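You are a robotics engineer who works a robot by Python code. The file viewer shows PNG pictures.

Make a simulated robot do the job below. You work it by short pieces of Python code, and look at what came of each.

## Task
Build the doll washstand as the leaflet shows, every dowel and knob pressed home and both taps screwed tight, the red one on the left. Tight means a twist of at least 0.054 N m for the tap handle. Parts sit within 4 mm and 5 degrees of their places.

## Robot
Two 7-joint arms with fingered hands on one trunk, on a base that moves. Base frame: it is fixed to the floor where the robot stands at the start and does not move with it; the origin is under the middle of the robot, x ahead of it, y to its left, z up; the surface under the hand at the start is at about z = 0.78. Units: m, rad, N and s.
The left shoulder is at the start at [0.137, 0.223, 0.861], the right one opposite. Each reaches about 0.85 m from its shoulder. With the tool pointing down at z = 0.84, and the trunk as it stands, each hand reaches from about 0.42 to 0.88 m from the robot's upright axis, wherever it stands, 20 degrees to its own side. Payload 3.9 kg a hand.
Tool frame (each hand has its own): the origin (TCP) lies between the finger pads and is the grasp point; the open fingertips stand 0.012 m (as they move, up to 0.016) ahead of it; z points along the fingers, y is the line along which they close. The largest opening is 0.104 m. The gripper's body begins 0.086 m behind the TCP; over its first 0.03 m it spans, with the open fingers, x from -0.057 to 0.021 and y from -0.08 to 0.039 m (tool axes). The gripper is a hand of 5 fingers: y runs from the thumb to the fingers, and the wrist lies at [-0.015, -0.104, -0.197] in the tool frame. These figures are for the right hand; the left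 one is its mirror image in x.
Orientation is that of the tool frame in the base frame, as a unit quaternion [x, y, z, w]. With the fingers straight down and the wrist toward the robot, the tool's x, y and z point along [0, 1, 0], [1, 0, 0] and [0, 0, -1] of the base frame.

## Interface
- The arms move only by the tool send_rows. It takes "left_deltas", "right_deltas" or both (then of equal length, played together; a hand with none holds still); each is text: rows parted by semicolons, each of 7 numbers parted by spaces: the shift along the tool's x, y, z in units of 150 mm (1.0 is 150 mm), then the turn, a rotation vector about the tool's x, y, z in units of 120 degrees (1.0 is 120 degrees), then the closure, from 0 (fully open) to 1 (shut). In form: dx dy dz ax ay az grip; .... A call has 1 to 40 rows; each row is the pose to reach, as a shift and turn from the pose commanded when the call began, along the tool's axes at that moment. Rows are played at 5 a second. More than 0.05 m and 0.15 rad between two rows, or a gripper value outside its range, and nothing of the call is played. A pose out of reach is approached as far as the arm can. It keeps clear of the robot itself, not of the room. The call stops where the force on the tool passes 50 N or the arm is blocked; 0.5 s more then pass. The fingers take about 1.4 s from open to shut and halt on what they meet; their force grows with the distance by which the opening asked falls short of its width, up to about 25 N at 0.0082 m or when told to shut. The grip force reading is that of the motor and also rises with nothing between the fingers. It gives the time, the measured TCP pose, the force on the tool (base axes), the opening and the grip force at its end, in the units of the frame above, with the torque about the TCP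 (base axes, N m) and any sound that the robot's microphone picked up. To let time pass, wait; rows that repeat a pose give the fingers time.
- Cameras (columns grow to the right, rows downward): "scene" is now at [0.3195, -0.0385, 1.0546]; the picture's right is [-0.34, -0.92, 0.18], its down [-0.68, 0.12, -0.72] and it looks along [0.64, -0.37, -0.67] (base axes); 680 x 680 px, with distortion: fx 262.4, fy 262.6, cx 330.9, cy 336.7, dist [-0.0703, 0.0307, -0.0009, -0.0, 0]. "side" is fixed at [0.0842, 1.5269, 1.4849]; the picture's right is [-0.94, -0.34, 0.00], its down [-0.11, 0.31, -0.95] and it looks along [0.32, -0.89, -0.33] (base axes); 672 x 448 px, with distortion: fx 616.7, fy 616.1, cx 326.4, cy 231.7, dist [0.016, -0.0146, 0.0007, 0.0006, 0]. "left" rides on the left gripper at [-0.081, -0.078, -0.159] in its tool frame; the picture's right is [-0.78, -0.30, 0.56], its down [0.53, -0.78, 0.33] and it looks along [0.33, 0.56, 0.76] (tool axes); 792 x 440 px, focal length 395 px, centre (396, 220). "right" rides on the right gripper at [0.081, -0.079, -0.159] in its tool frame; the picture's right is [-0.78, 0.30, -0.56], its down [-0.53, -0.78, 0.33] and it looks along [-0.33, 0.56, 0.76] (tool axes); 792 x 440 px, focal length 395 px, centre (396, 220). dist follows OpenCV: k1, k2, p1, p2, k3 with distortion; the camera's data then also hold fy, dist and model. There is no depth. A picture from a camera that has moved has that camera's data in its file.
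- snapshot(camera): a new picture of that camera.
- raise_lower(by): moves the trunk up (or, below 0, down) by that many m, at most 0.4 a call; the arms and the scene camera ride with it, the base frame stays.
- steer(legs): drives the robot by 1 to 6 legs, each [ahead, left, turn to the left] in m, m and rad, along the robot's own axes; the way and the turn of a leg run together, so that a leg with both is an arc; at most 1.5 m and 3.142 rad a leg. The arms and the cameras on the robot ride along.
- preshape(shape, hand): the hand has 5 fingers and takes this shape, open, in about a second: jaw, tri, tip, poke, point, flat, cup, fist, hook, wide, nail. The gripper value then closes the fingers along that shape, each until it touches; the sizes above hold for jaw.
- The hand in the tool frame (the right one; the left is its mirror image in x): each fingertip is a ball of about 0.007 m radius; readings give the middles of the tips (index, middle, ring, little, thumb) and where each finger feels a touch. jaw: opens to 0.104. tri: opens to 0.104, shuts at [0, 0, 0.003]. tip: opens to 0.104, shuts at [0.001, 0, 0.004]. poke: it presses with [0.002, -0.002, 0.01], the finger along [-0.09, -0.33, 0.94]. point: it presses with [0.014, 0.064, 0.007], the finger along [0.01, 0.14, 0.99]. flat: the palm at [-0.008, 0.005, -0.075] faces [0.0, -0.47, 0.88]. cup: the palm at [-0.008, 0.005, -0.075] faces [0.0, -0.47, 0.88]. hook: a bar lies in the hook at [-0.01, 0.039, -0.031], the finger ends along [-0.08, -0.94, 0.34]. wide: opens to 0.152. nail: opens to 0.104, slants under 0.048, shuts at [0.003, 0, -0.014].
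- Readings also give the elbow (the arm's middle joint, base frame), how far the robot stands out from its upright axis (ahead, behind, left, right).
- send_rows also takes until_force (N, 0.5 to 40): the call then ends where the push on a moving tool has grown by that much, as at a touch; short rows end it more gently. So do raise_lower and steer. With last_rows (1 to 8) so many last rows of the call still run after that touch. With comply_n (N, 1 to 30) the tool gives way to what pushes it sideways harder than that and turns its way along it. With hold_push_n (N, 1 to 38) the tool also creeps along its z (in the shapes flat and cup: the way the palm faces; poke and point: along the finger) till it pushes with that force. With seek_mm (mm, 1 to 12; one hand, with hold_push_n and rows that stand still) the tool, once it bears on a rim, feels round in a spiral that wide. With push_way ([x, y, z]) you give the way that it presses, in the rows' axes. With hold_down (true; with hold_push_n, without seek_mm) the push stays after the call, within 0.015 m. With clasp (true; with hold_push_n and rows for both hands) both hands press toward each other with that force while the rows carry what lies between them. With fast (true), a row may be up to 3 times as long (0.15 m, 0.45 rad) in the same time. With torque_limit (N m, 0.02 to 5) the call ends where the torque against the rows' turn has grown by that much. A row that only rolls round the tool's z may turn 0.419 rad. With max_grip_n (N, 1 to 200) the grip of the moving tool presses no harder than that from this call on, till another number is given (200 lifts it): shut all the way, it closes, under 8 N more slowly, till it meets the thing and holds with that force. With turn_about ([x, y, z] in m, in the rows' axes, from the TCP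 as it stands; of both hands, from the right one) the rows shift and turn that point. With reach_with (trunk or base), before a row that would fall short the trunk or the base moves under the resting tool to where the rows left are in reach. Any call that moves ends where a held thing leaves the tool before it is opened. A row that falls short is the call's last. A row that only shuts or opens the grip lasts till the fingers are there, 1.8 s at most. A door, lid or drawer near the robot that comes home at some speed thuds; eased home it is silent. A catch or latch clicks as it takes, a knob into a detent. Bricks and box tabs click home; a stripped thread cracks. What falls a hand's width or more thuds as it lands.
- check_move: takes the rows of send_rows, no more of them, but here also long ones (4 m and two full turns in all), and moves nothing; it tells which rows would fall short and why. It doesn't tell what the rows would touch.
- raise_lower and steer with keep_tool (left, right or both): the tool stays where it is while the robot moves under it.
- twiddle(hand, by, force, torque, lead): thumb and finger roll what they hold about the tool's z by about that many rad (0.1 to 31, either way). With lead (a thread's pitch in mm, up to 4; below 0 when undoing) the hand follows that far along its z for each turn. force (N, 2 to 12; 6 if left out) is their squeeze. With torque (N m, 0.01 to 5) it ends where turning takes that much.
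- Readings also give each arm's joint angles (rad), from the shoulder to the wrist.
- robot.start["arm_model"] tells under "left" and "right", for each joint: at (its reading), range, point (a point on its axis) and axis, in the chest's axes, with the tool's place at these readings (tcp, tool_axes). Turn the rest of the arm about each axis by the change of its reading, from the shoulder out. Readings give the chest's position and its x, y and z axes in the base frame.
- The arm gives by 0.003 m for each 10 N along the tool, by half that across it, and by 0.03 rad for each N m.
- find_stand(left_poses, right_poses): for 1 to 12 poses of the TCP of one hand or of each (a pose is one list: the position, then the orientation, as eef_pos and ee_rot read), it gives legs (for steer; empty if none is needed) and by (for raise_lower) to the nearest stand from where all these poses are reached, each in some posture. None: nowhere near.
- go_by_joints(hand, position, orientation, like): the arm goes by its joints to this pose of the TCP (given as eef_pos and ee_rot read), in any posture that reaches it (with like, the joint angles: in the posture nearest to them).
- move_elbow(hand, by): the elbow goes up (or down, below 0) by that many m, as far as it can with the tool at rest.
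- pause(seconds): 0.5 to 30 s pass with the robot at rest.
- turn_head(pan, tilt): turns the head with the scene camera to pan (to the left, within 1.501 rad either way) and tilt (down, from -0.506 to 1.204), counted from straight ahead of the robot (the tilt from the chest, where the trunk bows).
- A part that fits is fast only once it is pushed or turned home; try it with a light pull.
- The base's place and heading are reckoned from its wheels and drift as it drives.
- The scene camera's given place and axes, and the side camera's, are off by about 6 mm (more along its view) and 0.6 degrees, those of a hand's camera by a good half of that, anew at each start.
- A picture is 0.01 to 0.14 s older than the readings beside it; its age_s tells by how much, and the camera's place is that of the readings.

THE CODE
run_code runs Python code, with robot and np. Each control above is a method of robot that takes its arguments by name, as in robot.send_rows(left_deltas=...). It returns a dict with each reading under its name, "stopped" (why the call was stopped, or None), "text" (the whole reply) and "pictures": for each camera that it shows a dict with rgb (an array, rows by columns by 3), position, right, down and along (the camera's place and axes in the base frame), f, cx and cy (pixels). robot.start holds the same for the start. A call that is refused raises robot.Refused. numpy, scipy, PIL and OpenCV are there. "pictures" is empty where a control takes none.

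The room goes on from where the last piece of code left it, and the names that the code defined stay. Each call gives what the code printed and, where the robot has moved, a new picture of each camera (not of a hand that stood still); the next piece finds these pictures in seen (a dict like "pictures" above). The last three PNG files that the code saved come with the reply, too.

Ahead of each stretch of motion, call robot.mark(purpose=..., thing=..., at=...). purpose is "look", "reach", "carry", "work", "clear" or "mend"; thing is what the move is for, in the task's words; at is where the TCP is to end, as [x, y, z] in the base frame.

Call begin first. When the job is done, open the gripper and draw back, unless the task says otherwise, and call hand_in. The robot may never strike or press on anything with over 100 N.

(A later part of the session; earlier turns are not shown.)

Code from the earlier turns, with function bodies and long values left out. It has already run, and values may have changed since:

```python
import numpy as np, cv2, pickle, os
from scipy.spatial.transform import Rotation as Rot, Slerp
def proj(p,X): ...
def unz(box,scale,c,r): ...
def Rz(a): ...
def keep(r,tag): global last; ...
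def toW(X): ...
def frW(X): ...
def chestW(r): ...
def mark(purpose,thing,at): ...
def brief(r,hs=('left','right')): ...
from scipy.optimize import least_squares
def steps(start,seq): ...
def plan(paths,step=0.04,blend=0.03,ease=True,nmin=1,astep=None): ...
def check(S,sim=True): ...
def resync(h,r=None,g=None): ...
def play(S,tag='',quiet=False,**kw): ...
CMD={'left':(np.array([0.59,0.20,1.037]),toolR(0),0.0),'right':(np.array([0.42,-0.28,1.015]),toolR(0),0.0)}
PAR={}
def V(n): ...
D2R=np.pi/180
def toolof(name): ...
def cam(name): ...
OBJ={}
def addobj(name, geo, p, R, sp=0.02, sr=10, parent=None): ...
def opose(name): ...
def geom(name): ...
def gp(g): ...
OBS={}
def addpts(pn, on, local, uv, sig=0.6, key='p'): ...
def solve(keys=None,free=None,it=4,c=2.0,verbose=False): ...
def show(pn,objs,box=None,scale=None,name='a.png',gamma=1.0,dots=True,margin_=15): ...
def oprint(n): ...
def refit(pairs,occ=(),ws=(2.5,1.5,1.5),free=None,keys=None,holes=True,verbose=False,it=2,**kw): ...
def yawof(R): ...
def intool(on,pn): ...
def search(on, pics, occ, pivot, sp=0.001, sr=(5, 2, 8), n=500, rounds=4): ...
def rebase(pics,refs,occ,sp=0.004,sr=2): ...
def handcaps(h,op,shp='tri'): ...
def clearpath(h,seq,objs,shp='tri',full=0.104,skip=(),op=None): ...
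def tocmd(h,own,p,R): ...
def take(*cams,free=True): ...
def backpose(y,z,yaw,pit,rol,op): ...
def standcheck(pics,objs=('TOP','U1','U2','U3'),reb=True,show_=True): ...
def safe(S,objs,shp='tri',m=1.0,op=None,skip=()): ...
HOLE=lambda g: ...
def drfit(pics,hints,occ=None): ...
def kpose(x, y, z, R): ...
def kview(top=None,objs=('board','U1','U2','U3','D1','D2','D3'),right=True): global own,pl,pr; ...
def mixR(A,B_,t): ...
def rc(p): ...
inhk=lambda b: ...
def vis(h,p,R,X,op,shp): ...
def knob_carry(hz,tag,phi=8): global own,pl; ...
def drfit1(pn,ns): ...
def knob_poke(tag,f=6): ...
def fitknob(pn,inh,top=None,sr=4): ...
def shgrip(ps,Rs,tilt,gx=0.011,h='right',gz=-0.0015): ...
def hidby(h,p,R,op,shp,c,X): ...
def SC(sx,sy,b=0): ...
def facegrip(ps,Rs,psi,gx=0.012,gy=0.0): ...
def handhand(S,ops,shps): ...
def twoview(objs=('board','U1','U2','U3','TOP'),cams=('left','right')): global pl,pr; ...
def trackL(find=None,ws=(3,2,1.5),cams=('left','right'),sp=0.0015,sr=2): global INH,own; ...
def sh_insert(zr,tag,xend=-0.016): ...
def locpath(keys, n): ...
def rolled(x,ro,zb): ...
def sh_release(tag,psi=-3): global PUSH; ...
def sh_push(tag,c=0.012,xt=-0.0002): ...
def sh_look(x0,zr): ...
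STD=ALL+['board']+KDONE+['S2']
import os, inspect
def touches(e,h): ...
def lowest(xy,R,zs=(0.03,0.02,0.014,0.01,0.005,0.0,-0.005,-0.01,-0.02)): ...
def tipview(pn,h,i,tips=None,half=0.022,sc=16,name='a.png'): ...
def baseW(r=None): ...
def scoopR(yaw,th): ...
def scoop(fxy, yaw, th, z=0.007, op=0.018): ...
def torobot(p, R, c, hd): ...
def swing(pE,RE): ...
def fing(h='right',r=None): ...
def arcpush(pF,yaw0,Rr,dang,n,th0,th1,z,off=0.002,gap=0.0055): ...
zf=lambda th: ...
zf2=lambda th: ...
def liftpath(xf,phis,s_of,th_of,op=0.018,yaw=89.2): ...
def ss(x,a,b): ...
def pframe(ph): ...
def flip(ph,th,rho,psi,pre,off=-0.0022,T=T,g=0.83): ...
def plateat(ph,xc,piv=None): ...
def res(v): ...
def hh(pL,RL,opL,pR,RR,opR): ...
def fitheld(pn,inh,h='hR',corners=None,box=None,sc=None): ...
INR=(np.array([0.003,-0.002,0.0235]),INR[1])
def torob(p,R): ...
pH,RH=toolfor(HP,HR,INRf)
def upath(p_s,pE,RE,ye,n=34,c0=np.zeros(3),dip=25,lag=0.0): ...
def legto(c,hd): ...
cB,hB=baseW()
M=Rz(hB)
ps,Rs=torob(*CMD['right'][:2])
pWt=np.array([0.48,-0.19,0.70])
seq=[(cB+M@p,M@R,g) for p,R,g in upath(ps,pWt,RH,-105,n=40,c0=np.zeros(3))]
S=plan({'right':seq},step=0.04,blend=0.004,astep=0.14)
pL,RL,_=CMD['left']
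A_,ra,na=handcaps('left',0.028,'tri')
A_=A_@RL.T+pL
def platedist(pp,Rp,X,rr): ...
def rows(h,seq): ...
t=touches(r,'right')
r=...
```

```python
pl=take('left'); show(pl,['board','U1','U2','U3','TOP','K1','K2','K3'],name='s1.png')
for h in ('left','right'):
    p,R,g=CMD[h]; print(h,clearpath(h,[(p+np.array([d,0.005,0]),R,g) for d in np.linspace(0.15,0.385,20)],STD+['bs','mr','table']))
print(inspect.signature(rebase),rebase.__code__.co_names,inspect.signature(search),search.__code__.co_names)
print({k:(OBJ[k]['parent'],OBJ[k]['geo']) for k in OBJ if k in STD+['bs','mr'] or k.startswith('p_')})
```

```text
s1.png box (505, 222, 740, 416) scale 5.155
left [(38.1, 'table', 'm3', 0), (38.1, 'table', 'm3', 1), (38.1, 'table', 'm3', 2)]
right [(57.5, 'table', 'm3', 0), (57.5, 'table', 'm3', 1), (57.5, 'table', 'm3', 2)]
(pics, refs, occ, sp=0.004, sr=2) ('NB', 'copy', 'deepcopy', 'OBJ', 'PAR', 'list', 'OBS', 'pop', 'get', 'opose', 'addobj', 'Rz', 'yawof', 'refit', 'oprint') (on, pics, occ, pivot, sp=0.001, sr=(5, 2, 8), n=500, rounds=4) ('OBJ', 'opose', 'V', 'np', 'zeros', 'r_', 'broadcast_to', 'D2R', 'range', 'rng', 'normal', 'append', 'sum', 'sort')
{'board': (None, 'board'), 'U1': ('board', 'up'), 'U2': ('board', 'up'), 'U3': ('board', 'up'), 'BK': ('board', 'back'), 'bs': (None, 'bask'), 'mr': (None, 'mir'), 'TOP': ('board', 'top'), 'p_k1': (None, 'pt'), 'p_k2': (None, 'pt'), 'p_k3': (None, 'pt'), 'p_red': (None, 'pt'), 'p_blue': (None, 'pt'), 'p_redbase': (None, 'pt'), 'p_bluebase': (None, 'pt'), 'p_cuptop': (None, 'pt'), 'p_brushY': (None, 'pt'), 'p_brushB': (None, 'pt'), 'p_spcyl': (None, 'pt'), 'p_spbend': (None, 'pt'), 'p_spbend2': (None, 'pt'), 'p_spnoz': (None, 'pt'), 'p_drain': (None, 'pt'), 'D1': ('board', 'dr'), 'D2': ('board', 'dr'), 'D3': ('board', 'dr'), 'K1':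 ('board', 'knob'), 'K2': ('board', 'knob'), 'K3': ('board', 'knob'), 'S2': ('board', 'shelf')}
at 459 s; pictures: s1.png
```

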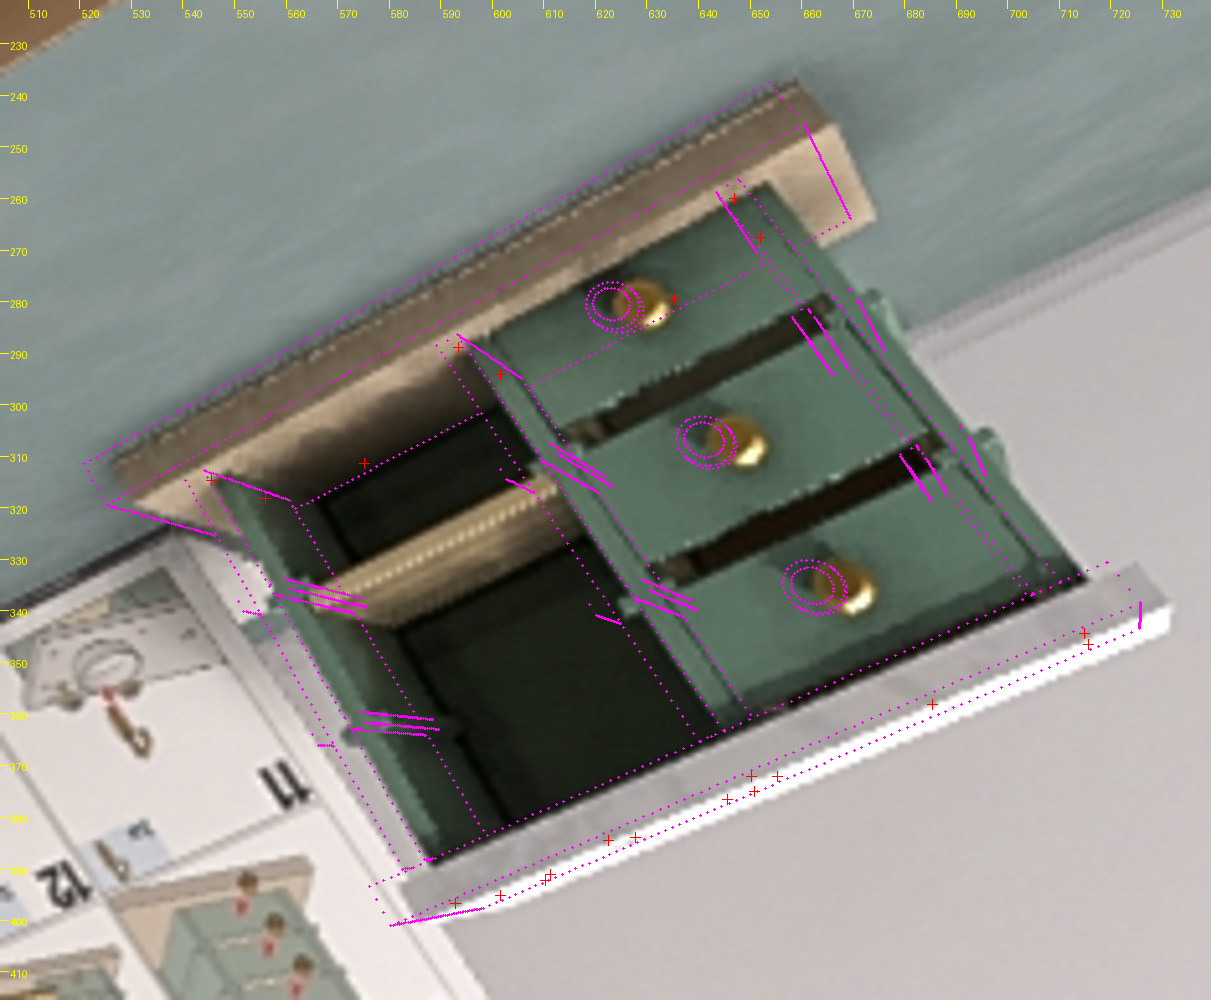

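```python
mark('carry','shelf',CMD['right'][0]+[0.38,0.008,0])
r=keep(robot.steer(legs=[legto((0.018,0.005),0.0)]),'drive to bench'); brief(r); print(baseW())
for h in ('left','right'): resync(h,r)
pl,pr,psc=take('left','right','scene'); show(pl,['board','U1','U2','U3','TOP','K1','K2','K3'],name='s1.png')
```

```text
t=461.2 stopped=None
  left [ 0.503  -0.0488  0.8702] yaw 21.82 z [ 0.9999 -0.0057  0.0094] F [ 0.5 -0.4  0.2] M [ 0.02 -0.02  0.03] open 0.0294 gf 0.0 
     q [1.765, 0.003, -1.899, 1.967, 0.637, -1.679, -1.08] elb [0.398 0.21  1.071]
  right [ 0.4923 -0.1806  0.8871] yaw 64.19 z [0.2714 0.9623 0.0174] F [-0.  -0.2  0.1] M [-0.01 -0.02  0.03] open 0.0005 gf 7.3 
     q [0.983, 1.255, -0.939, 1.937, 2.056, -0.892, 2.194] elb [ 0.163 -0.523  0.993]
  | right_touch: [[0.009, 0.0031, 0.0039], [-0.0082, 0.0024, 0.0041], -, -, [0.0005, -0.0027, 0.0028]]
(array([0.0151, 0.0086, 0.    ]), np.float64(0.03597002113337666))
s1.png box (326, 51, 751, 439) scale 2.577
at 461 s; pictures: scene, right, left, side, s1.png
```

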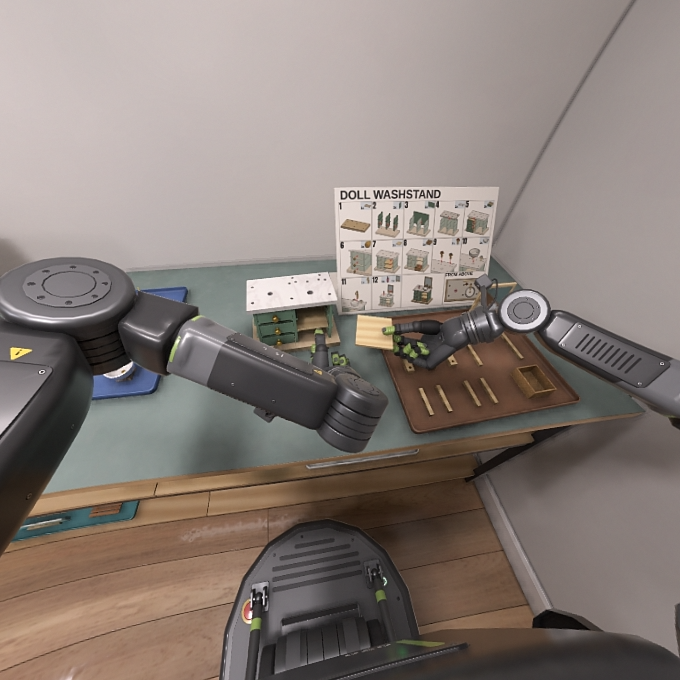

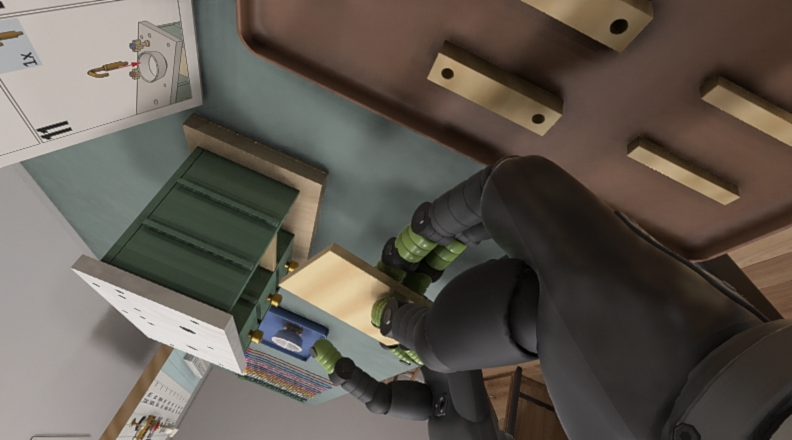

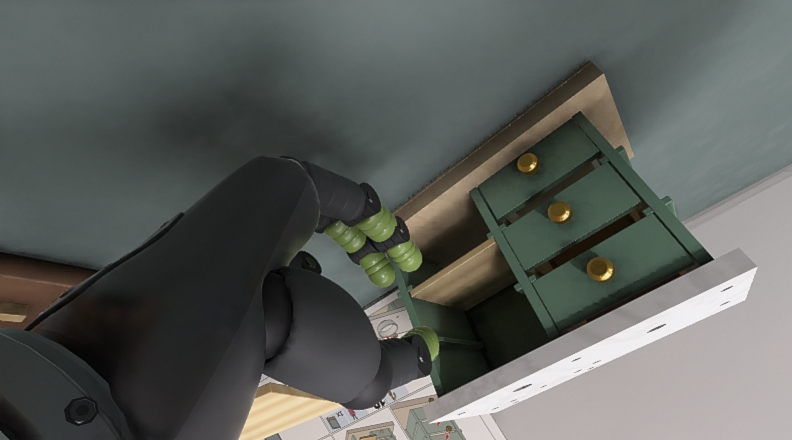

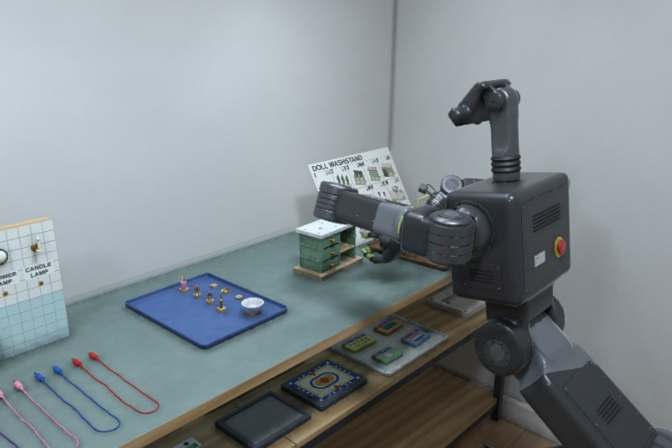

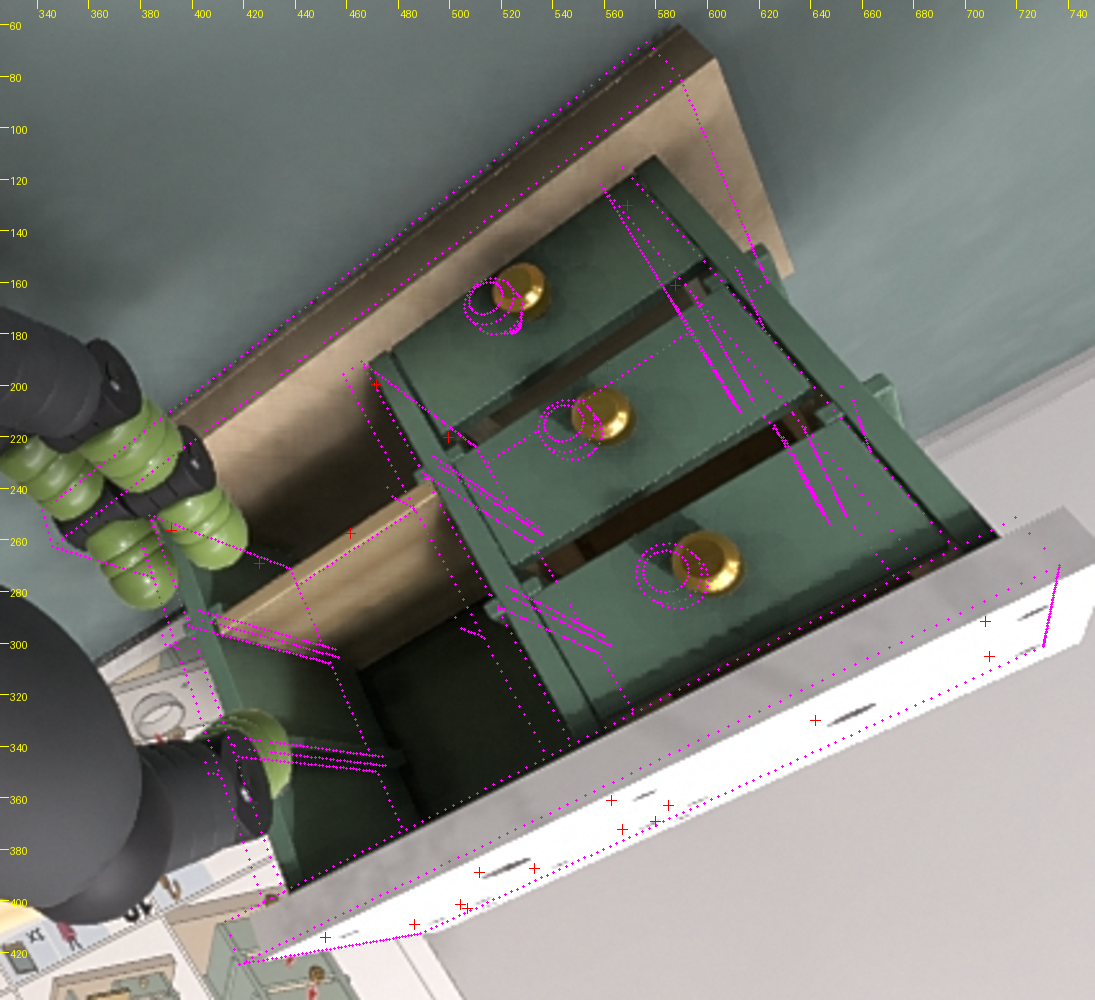

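```python
pB0,RB0=opose('board'); print(gp('board'),gp('top'),geom('board')['boxes'],geom('TOP')['boxes'])
cL,cR=cam(pl),cam(pr)
def wpt(n,loc): p,R=opose(n); return p+R@np.array(loc)
(blo,bhi),=geom('board')['boxes'][:1]; (tlo,thi),=geom('TOP')['boxes'][:1]
obs=[(cL,wpt('board',[blo[0],bhi[1],bhi[2]]),(603.5,73.5)),(cL,wpt('board',[blo[0],bhi[1],blo[2]]),(590.5,60.5)),(cL,wpt('board',[bhi[0],bhi[1],bhi[2]]),(633.5,156.5)),
     (cL,wpt('TOP',[tlo[0],thi[1],thi[2]]),(757,267)),(cL,wpt('TOP',[tlo[0],thi[1],tlo[2]]),(738.5,247.5)),
     (cR,wpt('board',[blo[0],blo[1],bhi[2]]),(326,173.5)),(cR,wpt('board',[bhi[0],blo[1],bhi[2]]),(184,123)),(cR,wpt('TOP',[thi[0],tlo[1],thi[2]]),(72.5,266))]
def resd(v): return np.concatenate([proj(c,Rz(v[2])@(X-pB0)+pB0+[v[0],v[1],0])-uv for c,X,uv in obs])
o=least_squares(resd,[0,0,0],x_scale=[1e-3,1e-3,1]); print(o.x,o.fun.round(1))
OBJ['board']['p']=pB0+[o.x[0],o.x[1],0]; OBJ['board']['R']=Rz(o.x[2])@RB0; PAR['obj:board']['v'][:]=0; PAR['obj:board']['m'][:]=0
rebase([pl,pr],['board','U1','U2','U3','TOP'],STD,sp=0.002,sr=1)
show(pl,['board','U1','U2','U3','TOP','K1','K2','K3','S2'],name='s1.png'); show(pr,['board','U1','U2','U3','TOP','BK'],name='s2.png')
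print(V('pic:'+pl),V('pic:'+pr))
```

```text
{'a': 25.0, 's': 78.0, 'xb': 44.0, 'yb': 50.0, 'df': 56.11, 'db': 56.15, 'w': 200.28, 't': 12.92} {'df': 46.22, 'db': 52.29, 'w': 180.35, 't': 9.61, 'cx': -1.98, 'cy': 41.98, 'bx': -13.19, 'by': -39.03, 'tx': 27.96, 'ty': 24.96, 'sx': 24.81, 'mx': 44.04, 'my': 30.1} [((np.float64(-0.05610771062298616), np.float64(-0.10014054454182504), np.float64(-0.012923734229400845)), (np.float64(0.05615154496192671), np.float64(0.10014054454182504), 0))] [((np.float64(-0.0462175420769713), np.float64(-0.09017701304678204), np.float64(-0.00961213181753424)), (np.float64(0.05229224911605058), np.float64(0.09017701304678204), 0))]
[ 0.0005  0.007  -0.9793] [-0.4 -0.9 -0.5 -0.5 -2.4  0.  -1.2 -5.5 -0.5 -4.1 -2.1  6.6  0.2 -6.1 -0.7 -5.8]
board [611.6  -1.7 792.9] rpy [ 0.03 -0.04  2.95] sd [0.57 0.58 0.38] [0.03 0.03 0.1 ]
s1.png box (334, 45, 772, 437) scale 2.551
s2.png box (59, 91, 344, 383) scale 3.425
[-0.0002  0.0009 -0.0016 -0.0033  0.0034 -0.002 ] [ 0.0003 -0.0009  0.0021 -0.004   0.006   0.0014]
at 461 s; pictures: s1.png, s2.png
```

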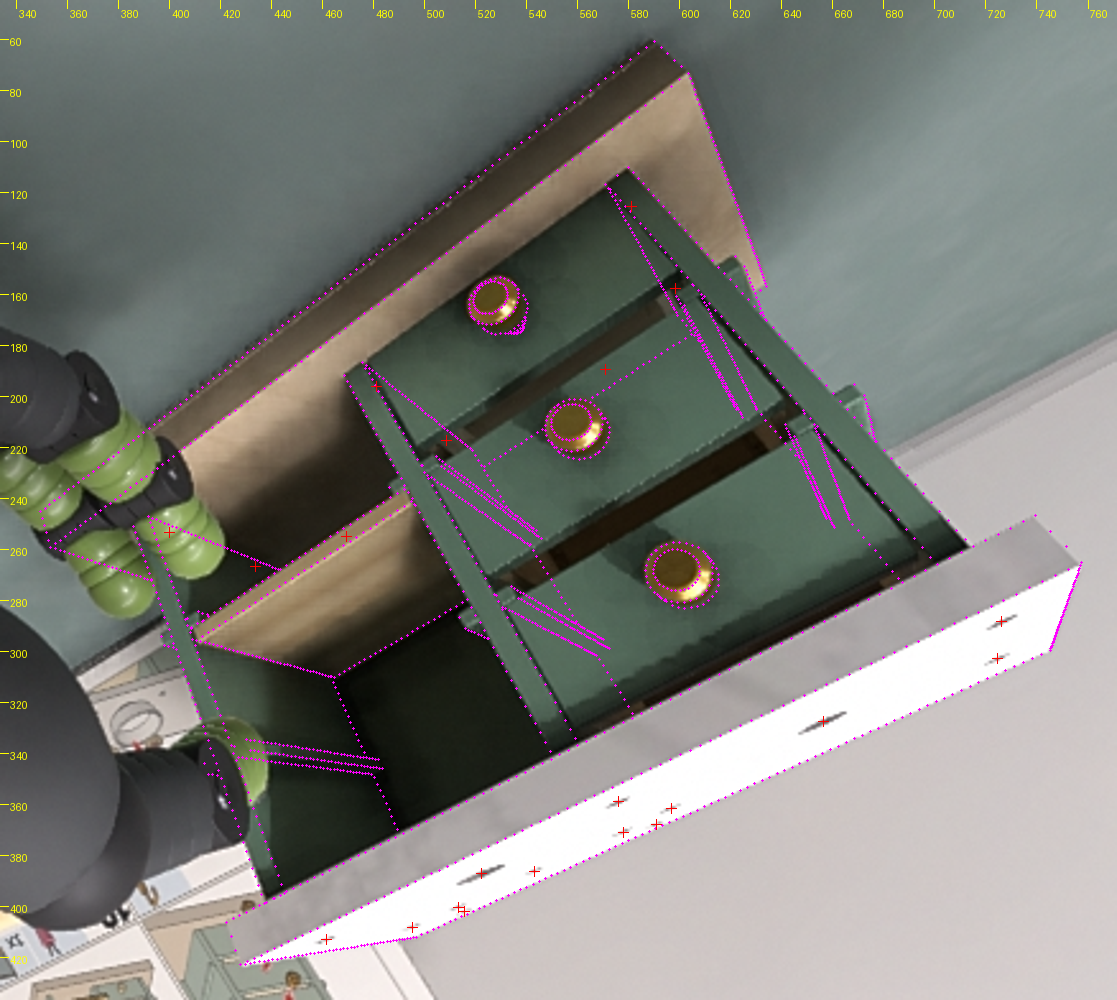

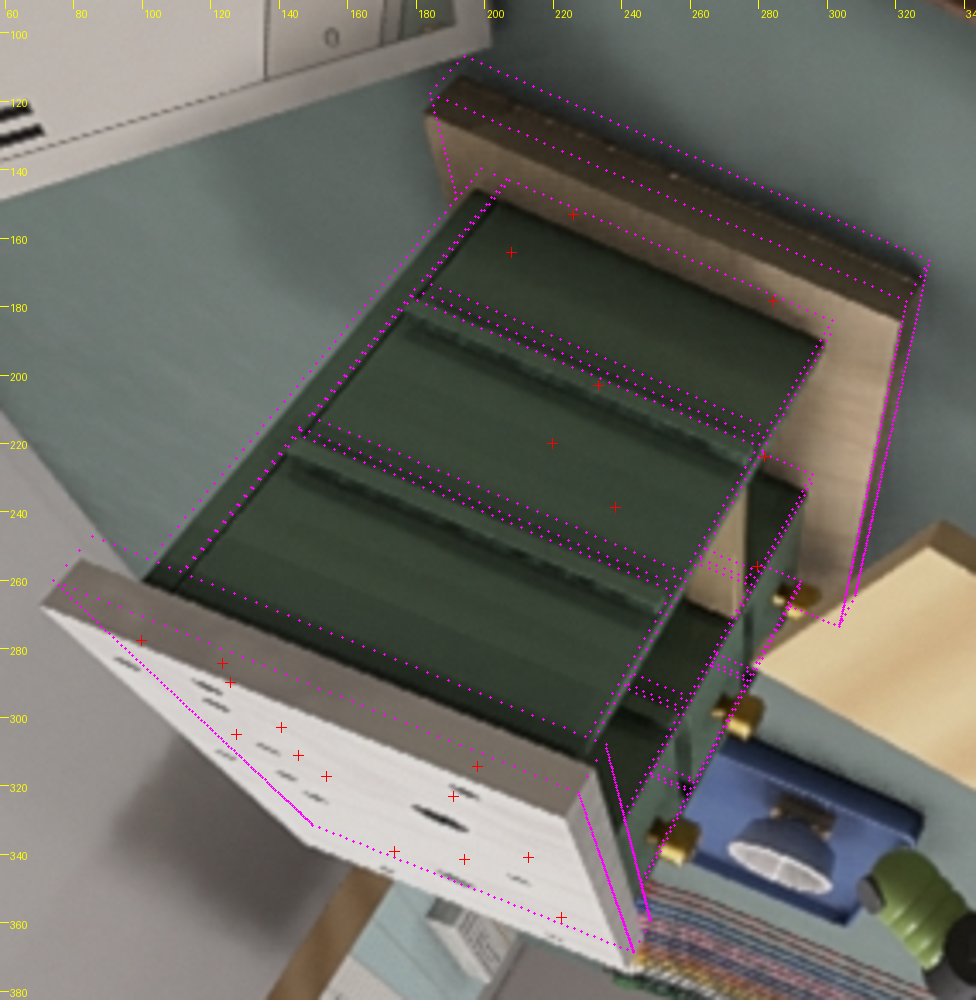

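```python
print(type(OBS),list(OBS.keys())[-6:] if isinstance(OBS,dict) else OBS[-1])
for k in [k for k in OBS if pr in k]: OBS.pop(k)
PAR['pic:'+pr]['v'][:]=0; PAR['pic:'+pr]['s'][:]=[0.003]*3+[0.4*D2R]*3
bx=(59,91); s_=3.425
addpts(pr,'board',np.array([[blo[0],blo[1],bhi[2]],[bhi[0],blo[1],bhi[2]],[blo[0],blo[1],blo[2]]]),np.array([unz(bx,s_,*q) for q in [(900,322),(425,112),(922,283)]]),0.7)
addpts(pr,'TOP',np.array([[thi[0],tlo[1],thi[2]],[tlo[0],tlo[1],thi[2]],[tlo[0],tlo[1],tlo[2]],[thi[0],thi[1],thi[2]]]),np.array([unz(bx,s_,*q) for q in [(40,603),(567,817),(592,763),(307,843)]]),0.7)
solve(free=['pic:'+pr]); print(V('pic:'+pr))
refit([(n,o) for n in (pl,pr) for o in ['board','U1','U2','U3','TOP']],occ=STD,free=['pic:'+pl,'pic:'+pr,'obj:board'],ws=(1.5,1.5)); oprint('board')
print(V('pic:'+pl),V('pic:'+pr)); show(pr,['board','U1','U2','U3','TOP','BK'],name='s2.png')
for n,h in ((pl,'left'),(pr,'right')): p,R=toolof(n); print(h,'true-cmd',np.round((p-CMD[h][0])*1000,1),np.round(np.degrees(Rot.from_matrix(R@CMD[h][1].T).as_rotvec()),2))
p,R=toolof(pr); addobj('hR','shelf',p+R@INR[0],R@INR[1],sp=0.003,sr=2)
show(pr,['hR'],name='s1.png'); show(pl,['hR'],name='s3.png',box=(220,340,400,440))
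```

```text
<class 'dict'> [('L208', 'TOP', 'e'), ('R209', 'board', 'e'), ('R209', 'U1', 'e'), ('R209', 'U2', 'e'), ('R209', 'U3', 'e'), ('R209', 'TOP', 'e')]
[-0.     -0.0024 -0.0024 -0.0078 -0.0002 -0.0028]
board [611.7  -2.2 793.5] rpy [ 0.01 -0.01  3.07] sd [0.73 0.75 0.42] [0.03 0.03 0.12]
[ 0.      0.0002 -0.001  -0.0037  0.0038 -0.0003] [ 0.0008 -0.0028 -0.002  -0.0082  0.001  -0.0001]
s2.png box (55, 97, 343, 389) scale 3.425
left true-cmd [-0.   0.4 -0.4] [-0.21  0.2   0.03]
right true-cmd [ 0.7 -2.8 -2.2] [-0.47  0.09 -0.02]
s1.png box (266, 226, 484, 357) scale 5.963
s3.png box (220, 340, 400, 440) scale 7.222
at 461 s; pictures: s2.png, s1.png, s3.png
```

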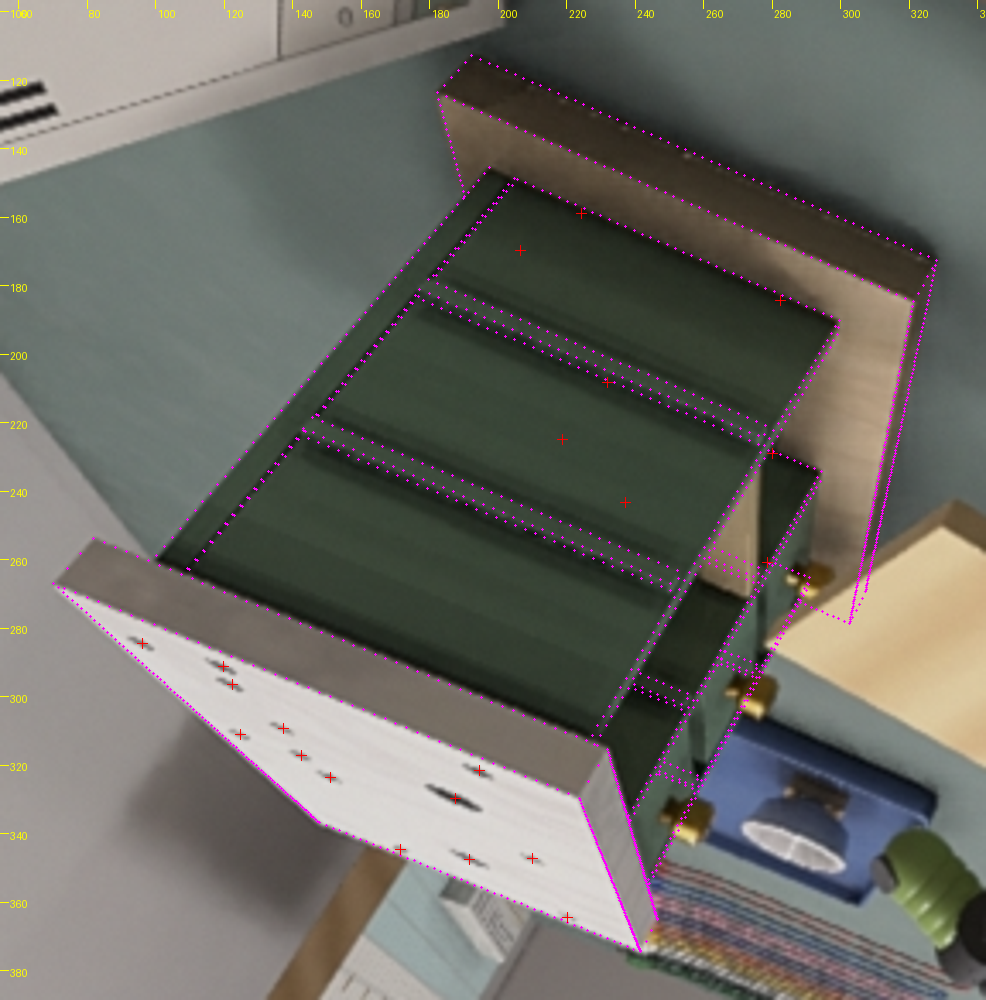

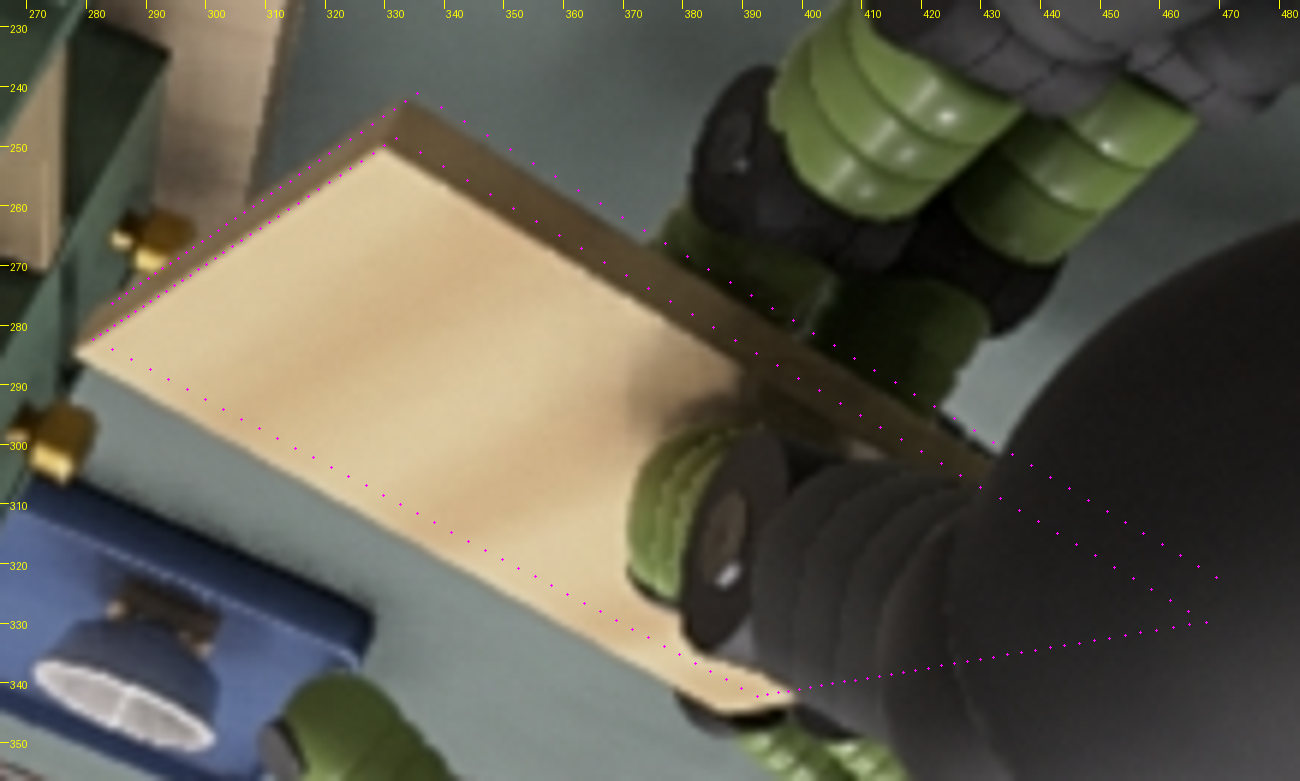

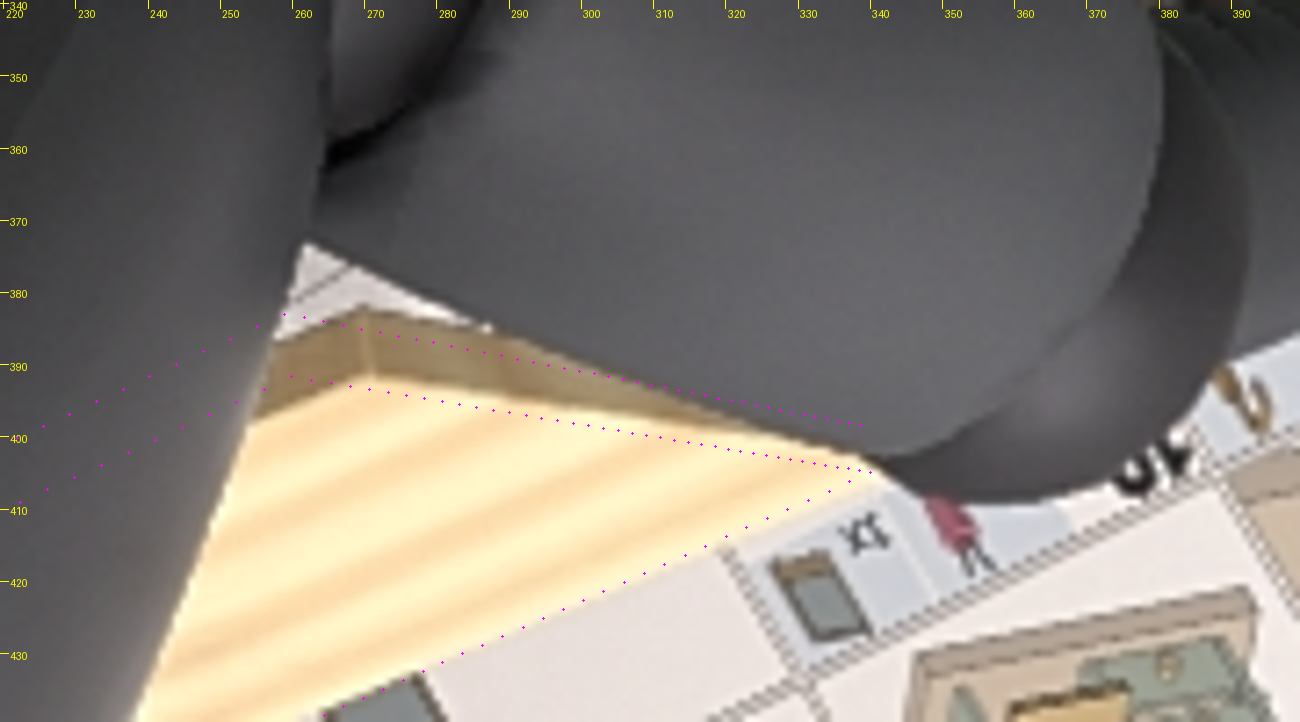

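```python
def corners(pn,on,box,sc,lst,sig=0.6,half=(0.04005,0.03534,0.004)):
    addpts(pn,on,np.array([np.array(k)*half for k,_ in lst]),np.array([unz(box,sc,*q) for _,q in lst]),sig)
corners(pr,'hR',(266,226),5.963,[((-1,1,0),(382,147)),((-1,1,-1),(405,98)),((-1,-1,0),(73,355)),((1,-1,0),(728,712))])
corners(pl,'hR',(220,340),7.222,[((1,-1,0),(372,375)),((1,-1,-1),(366,306))])
solve(free=['obj:hR']); refit([(pl,'hR'),(pr,'hR')],free=['obj:hR'],ws=(1.5,1.5)); oprint('hR')
INR=intool('hR',pr); print(INR[0],INR[1].round(3),'pinch',np.round(INR[1].T@(np.array([0,0,0.0035])-INR[0])*1000,1))
show(pr,['hR'],name='s1.png'); show(pl,['hR'],name='s3.png',box=(220,340,400,440))
pB1,RB1=opose('board'); dyaw=yawof(RB1)-yawof(RB0); print(pB1-pB0,dyaw)
DRIFT=(pB0.copy(),pB1.copy(),dyaw)
def drift(X): return Rz(dyaw)@(np.asarray(X)-DRIFT[0])+np.r_[DRIFT[1][:2],DRIFT[0][2]]
for k in OBJ:
    if k in ('bs','mr') or k.startswith('p_'):
        p,R=opose(k); OBJ[k]['p']=drift(p); OBJ[k]['R']=Rz(dyaw)@R; PAR['obj:'+k]['v'][:]=0; PAR['obj:'+k]['m'][:]=0
        for kk in [kk for kk in OBS if kk[1]==k]: OBS.pop(kk)
ax=RB1[:,0]
show(psc,['bs','mr','board','TOP'],name='s2.png')
```

```text
hR [ 503.6 -157.5  887.4] rpy [ -1.12   0.06 164.21] sd [0.07 0.21 0.09] [0.08 0.13 0.12]
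[ 0.0032 -0.0023  0.0279] [[-1.    -0.     0.003]
 [-0.003  0.01  -1.   ]
 [ 0.    -1.    -0.01 ]] pinch [ 3.1 24.4 -2. ]
s1.png box (262, 227, 478, 359) scale 6.019
s3.png box (220, 340, 400, 440) scale 7.222
[-0.0001  0.0071  0.0003] -0.0519113112220273
s2.png box (229, 255, 571, 414) scale 3.801
at 461 s; pictures: s1.png, s3.png, s2.png
```

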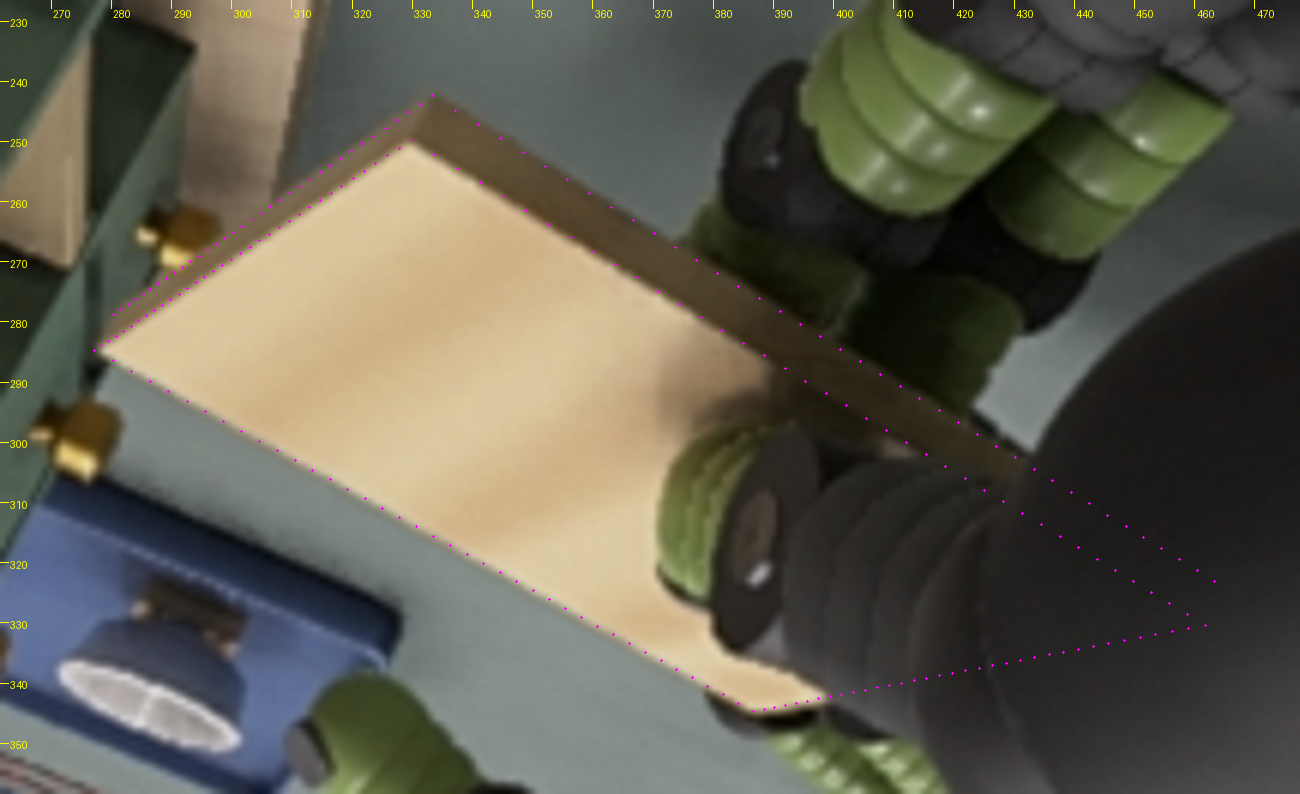

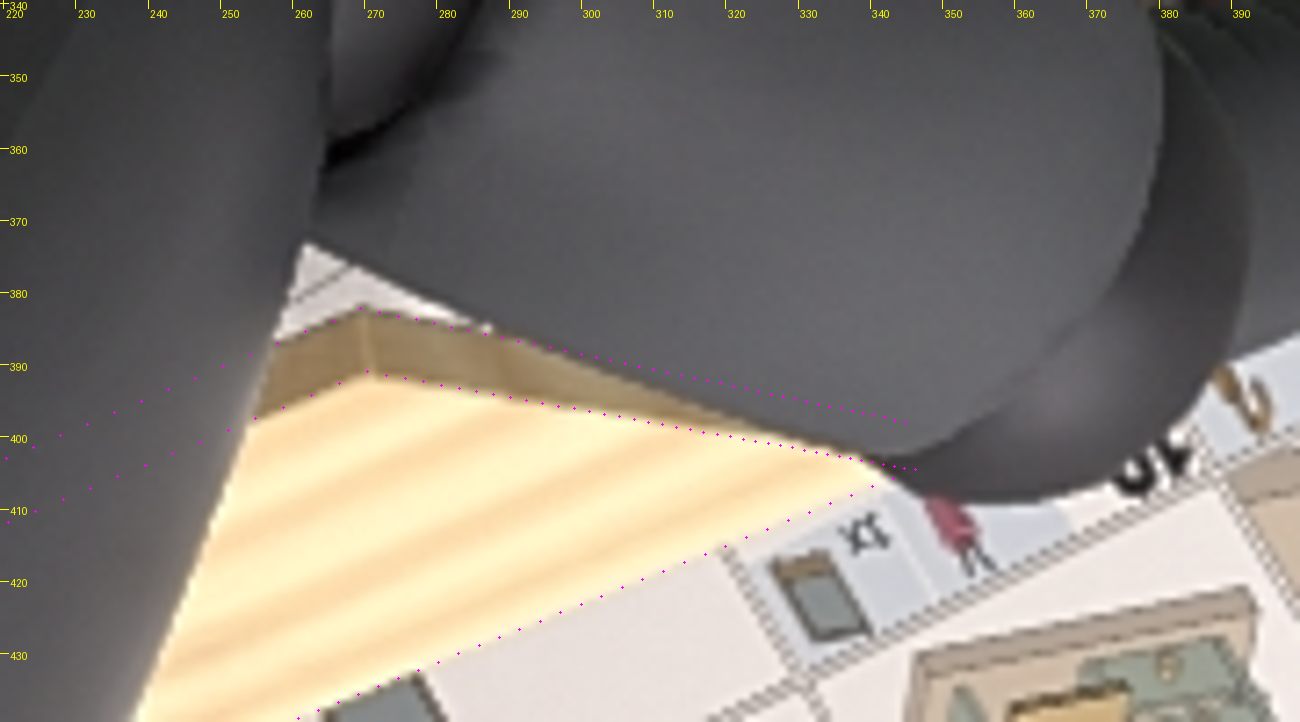

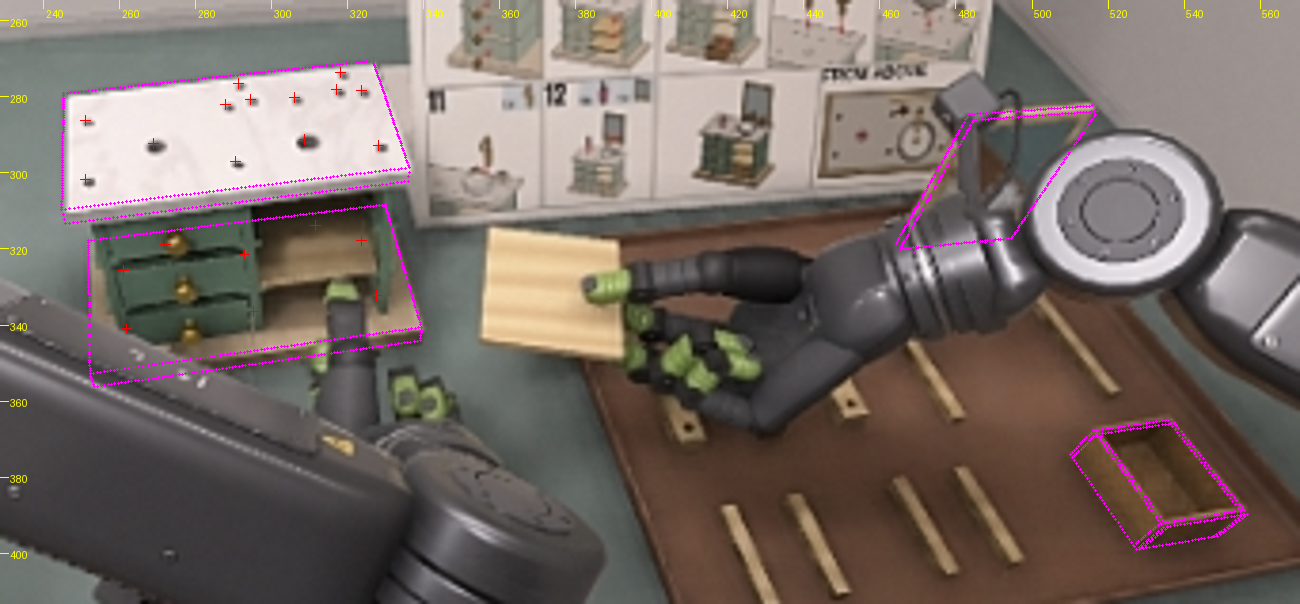

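```python
pS,RS=opose('hR'); RS=RS@Rz(180); addobj('h','shelf',pS,RS,sp=0.002,sr=2)
pg,Rg=facegrip(pS,RS,-24,0.0135); pgc,Rgc=tocmd('left',pl,pg,Rg); print(pg,pgc)
gL=CMD['left'][2]; pL0,RL0,_=CMD['left']
pre=pgc-RS[:,0]*0.036
S=plan({'left':[(np.array([0.452,-0.085,0.882]),mixR(RL0,Rgc,0.7),gL),(pre,Rgc,gL),(pgc,Rgc,gL)]},step=0.022,blend=0.02)
check(S); pR_,RR_=toolof(pr)
print([hh(p,R,0.029,pR_,RR_,0.002)[0] for p,R,g in S['left']])
P_,rr,nm=handcaps('left',0.029,'tri'); print([round(platedist(pS,RS,P_@R.T+p,rr)*1000,1) for p,R,g in S['left']])
print(clearpath('left',S['left'],STD+['table']))
```

```text
[ 0.4754 -0.148   0.8844] [ 0.4754 -0.1484  0.8848]
left 13 rows; sim err 0.0001 margin 0.31 elbow zmin 1.07 q end [ 1.87  0.08 -1.94  2.03  0.53 -1.09 -1.46] elb [0.39 0.23 1.1 ]
every row is in reach
[np.float64(77.6), np.float64(79.6), np.float64(83.0), np.float64(87.0), np.float64(83.7), np.float64(79.7), np.float64(76.5), np.float64(66.5), np.float64(53.2), np.float64(42.8), np.float64(27.7), np.float64(16.7), np.float64(12.2)]
[np.float64(26.2), np.float64(31.5), np.float64(39.0), np.float64(38.5), np.float64(33.0), np.float64(29.4), np.float64(28.0), np.float64(23.3), np.float64(22.0), np.float64(19.9), np.float64(12.3), np.float64(11.2), np.float64(11.2)]
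[(39.7, 'table', 'm3', 0), (41.1, 'table', 'm3', 1), (42.9, 'table', 'm3', 2)]
at 461 s; pictures: scene, side
```

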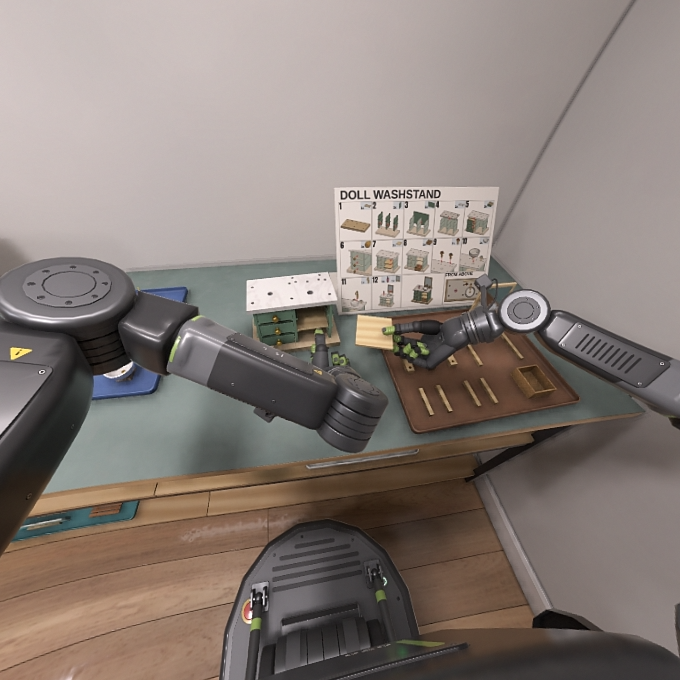

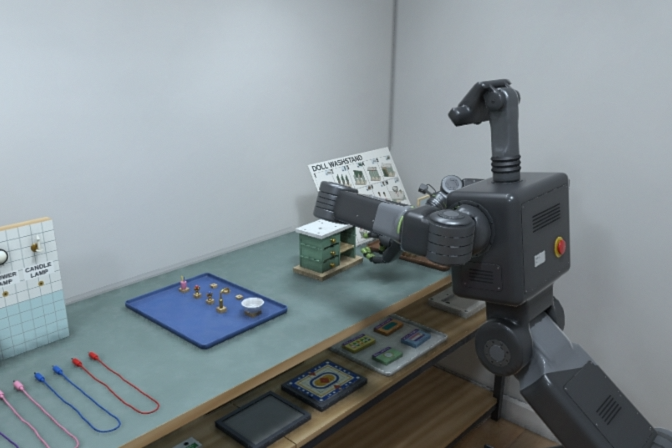

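```python
mark('reach','shelf',pgc)
r=play(S,'s1 handover')
prev_r=pr; pl,pr=take('left','right')
PAR['pic:'+pr]['v'][:]=V('pic:'+prev_r); PAR['pic:'+pr]['m'][:]=V('pic:'+prev_r)
refit([(n,o) for n in (pl,pr) for o in ['board','U1','U2','U3','TOP','h']],occ=STD+['h'],free=['pic:'+pl,'pic:'+pr,'obj:h'],ws=(3,2,1.5))
INH=intool('h',pl); print('left pinch in plate',np.round(INH[1].T@(np.array([0,0,0.0035])-INH[0])*1000,1),(INH[1].T).round(2)); print(V('pic:'+pl))
show(pl,['h','board','TOP'],name='s1.png'); show(pr,['h'],name='s2.png')
```

```text
t=464.2 stopped=None
  left [ 0.4771 -0.1477  0.8837] yaw 67.33 z [ 0.7671 -0.6415 -0.0064] F [0.6 0.8 0.2] M [0.01 0.04 0.04] open 0.0294 gf 0.0 
     q [1.864, 0.082, -1.936, 2.037, 0.527, -1.1, -1.464] elb [0.394 0.235 1.103]
  | right_touch: [[0.0082, 0.0025, 0.0039], [-0.0078, 0.0035, 0.0034], -, -, [0.0012, -0.0019, 0.003]]
  | left joints allow a turn about the tool's z of: [0.873, -3.84]
  meas-cmd left [ 1.7  0.6 -1.1] [ 0.05  0.18 -0.09]
left pinch in plate [-25.7   0.2  -4. ] [[-0.41  0.01  0.91]
 [-0.91  0.   -0.41]
 [-0.01 -1.    0.01]]
[ 0.0009  0.0007 -0.0013  0.0022  0.006   0.0008]
s1.png box (334, 0, 792, 358) scale 2.793
s2.png box (262, 227, 477, 360) scale 6.047
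at 464 s; pictures: scene, right, left, side, s1.png, s2.png
```

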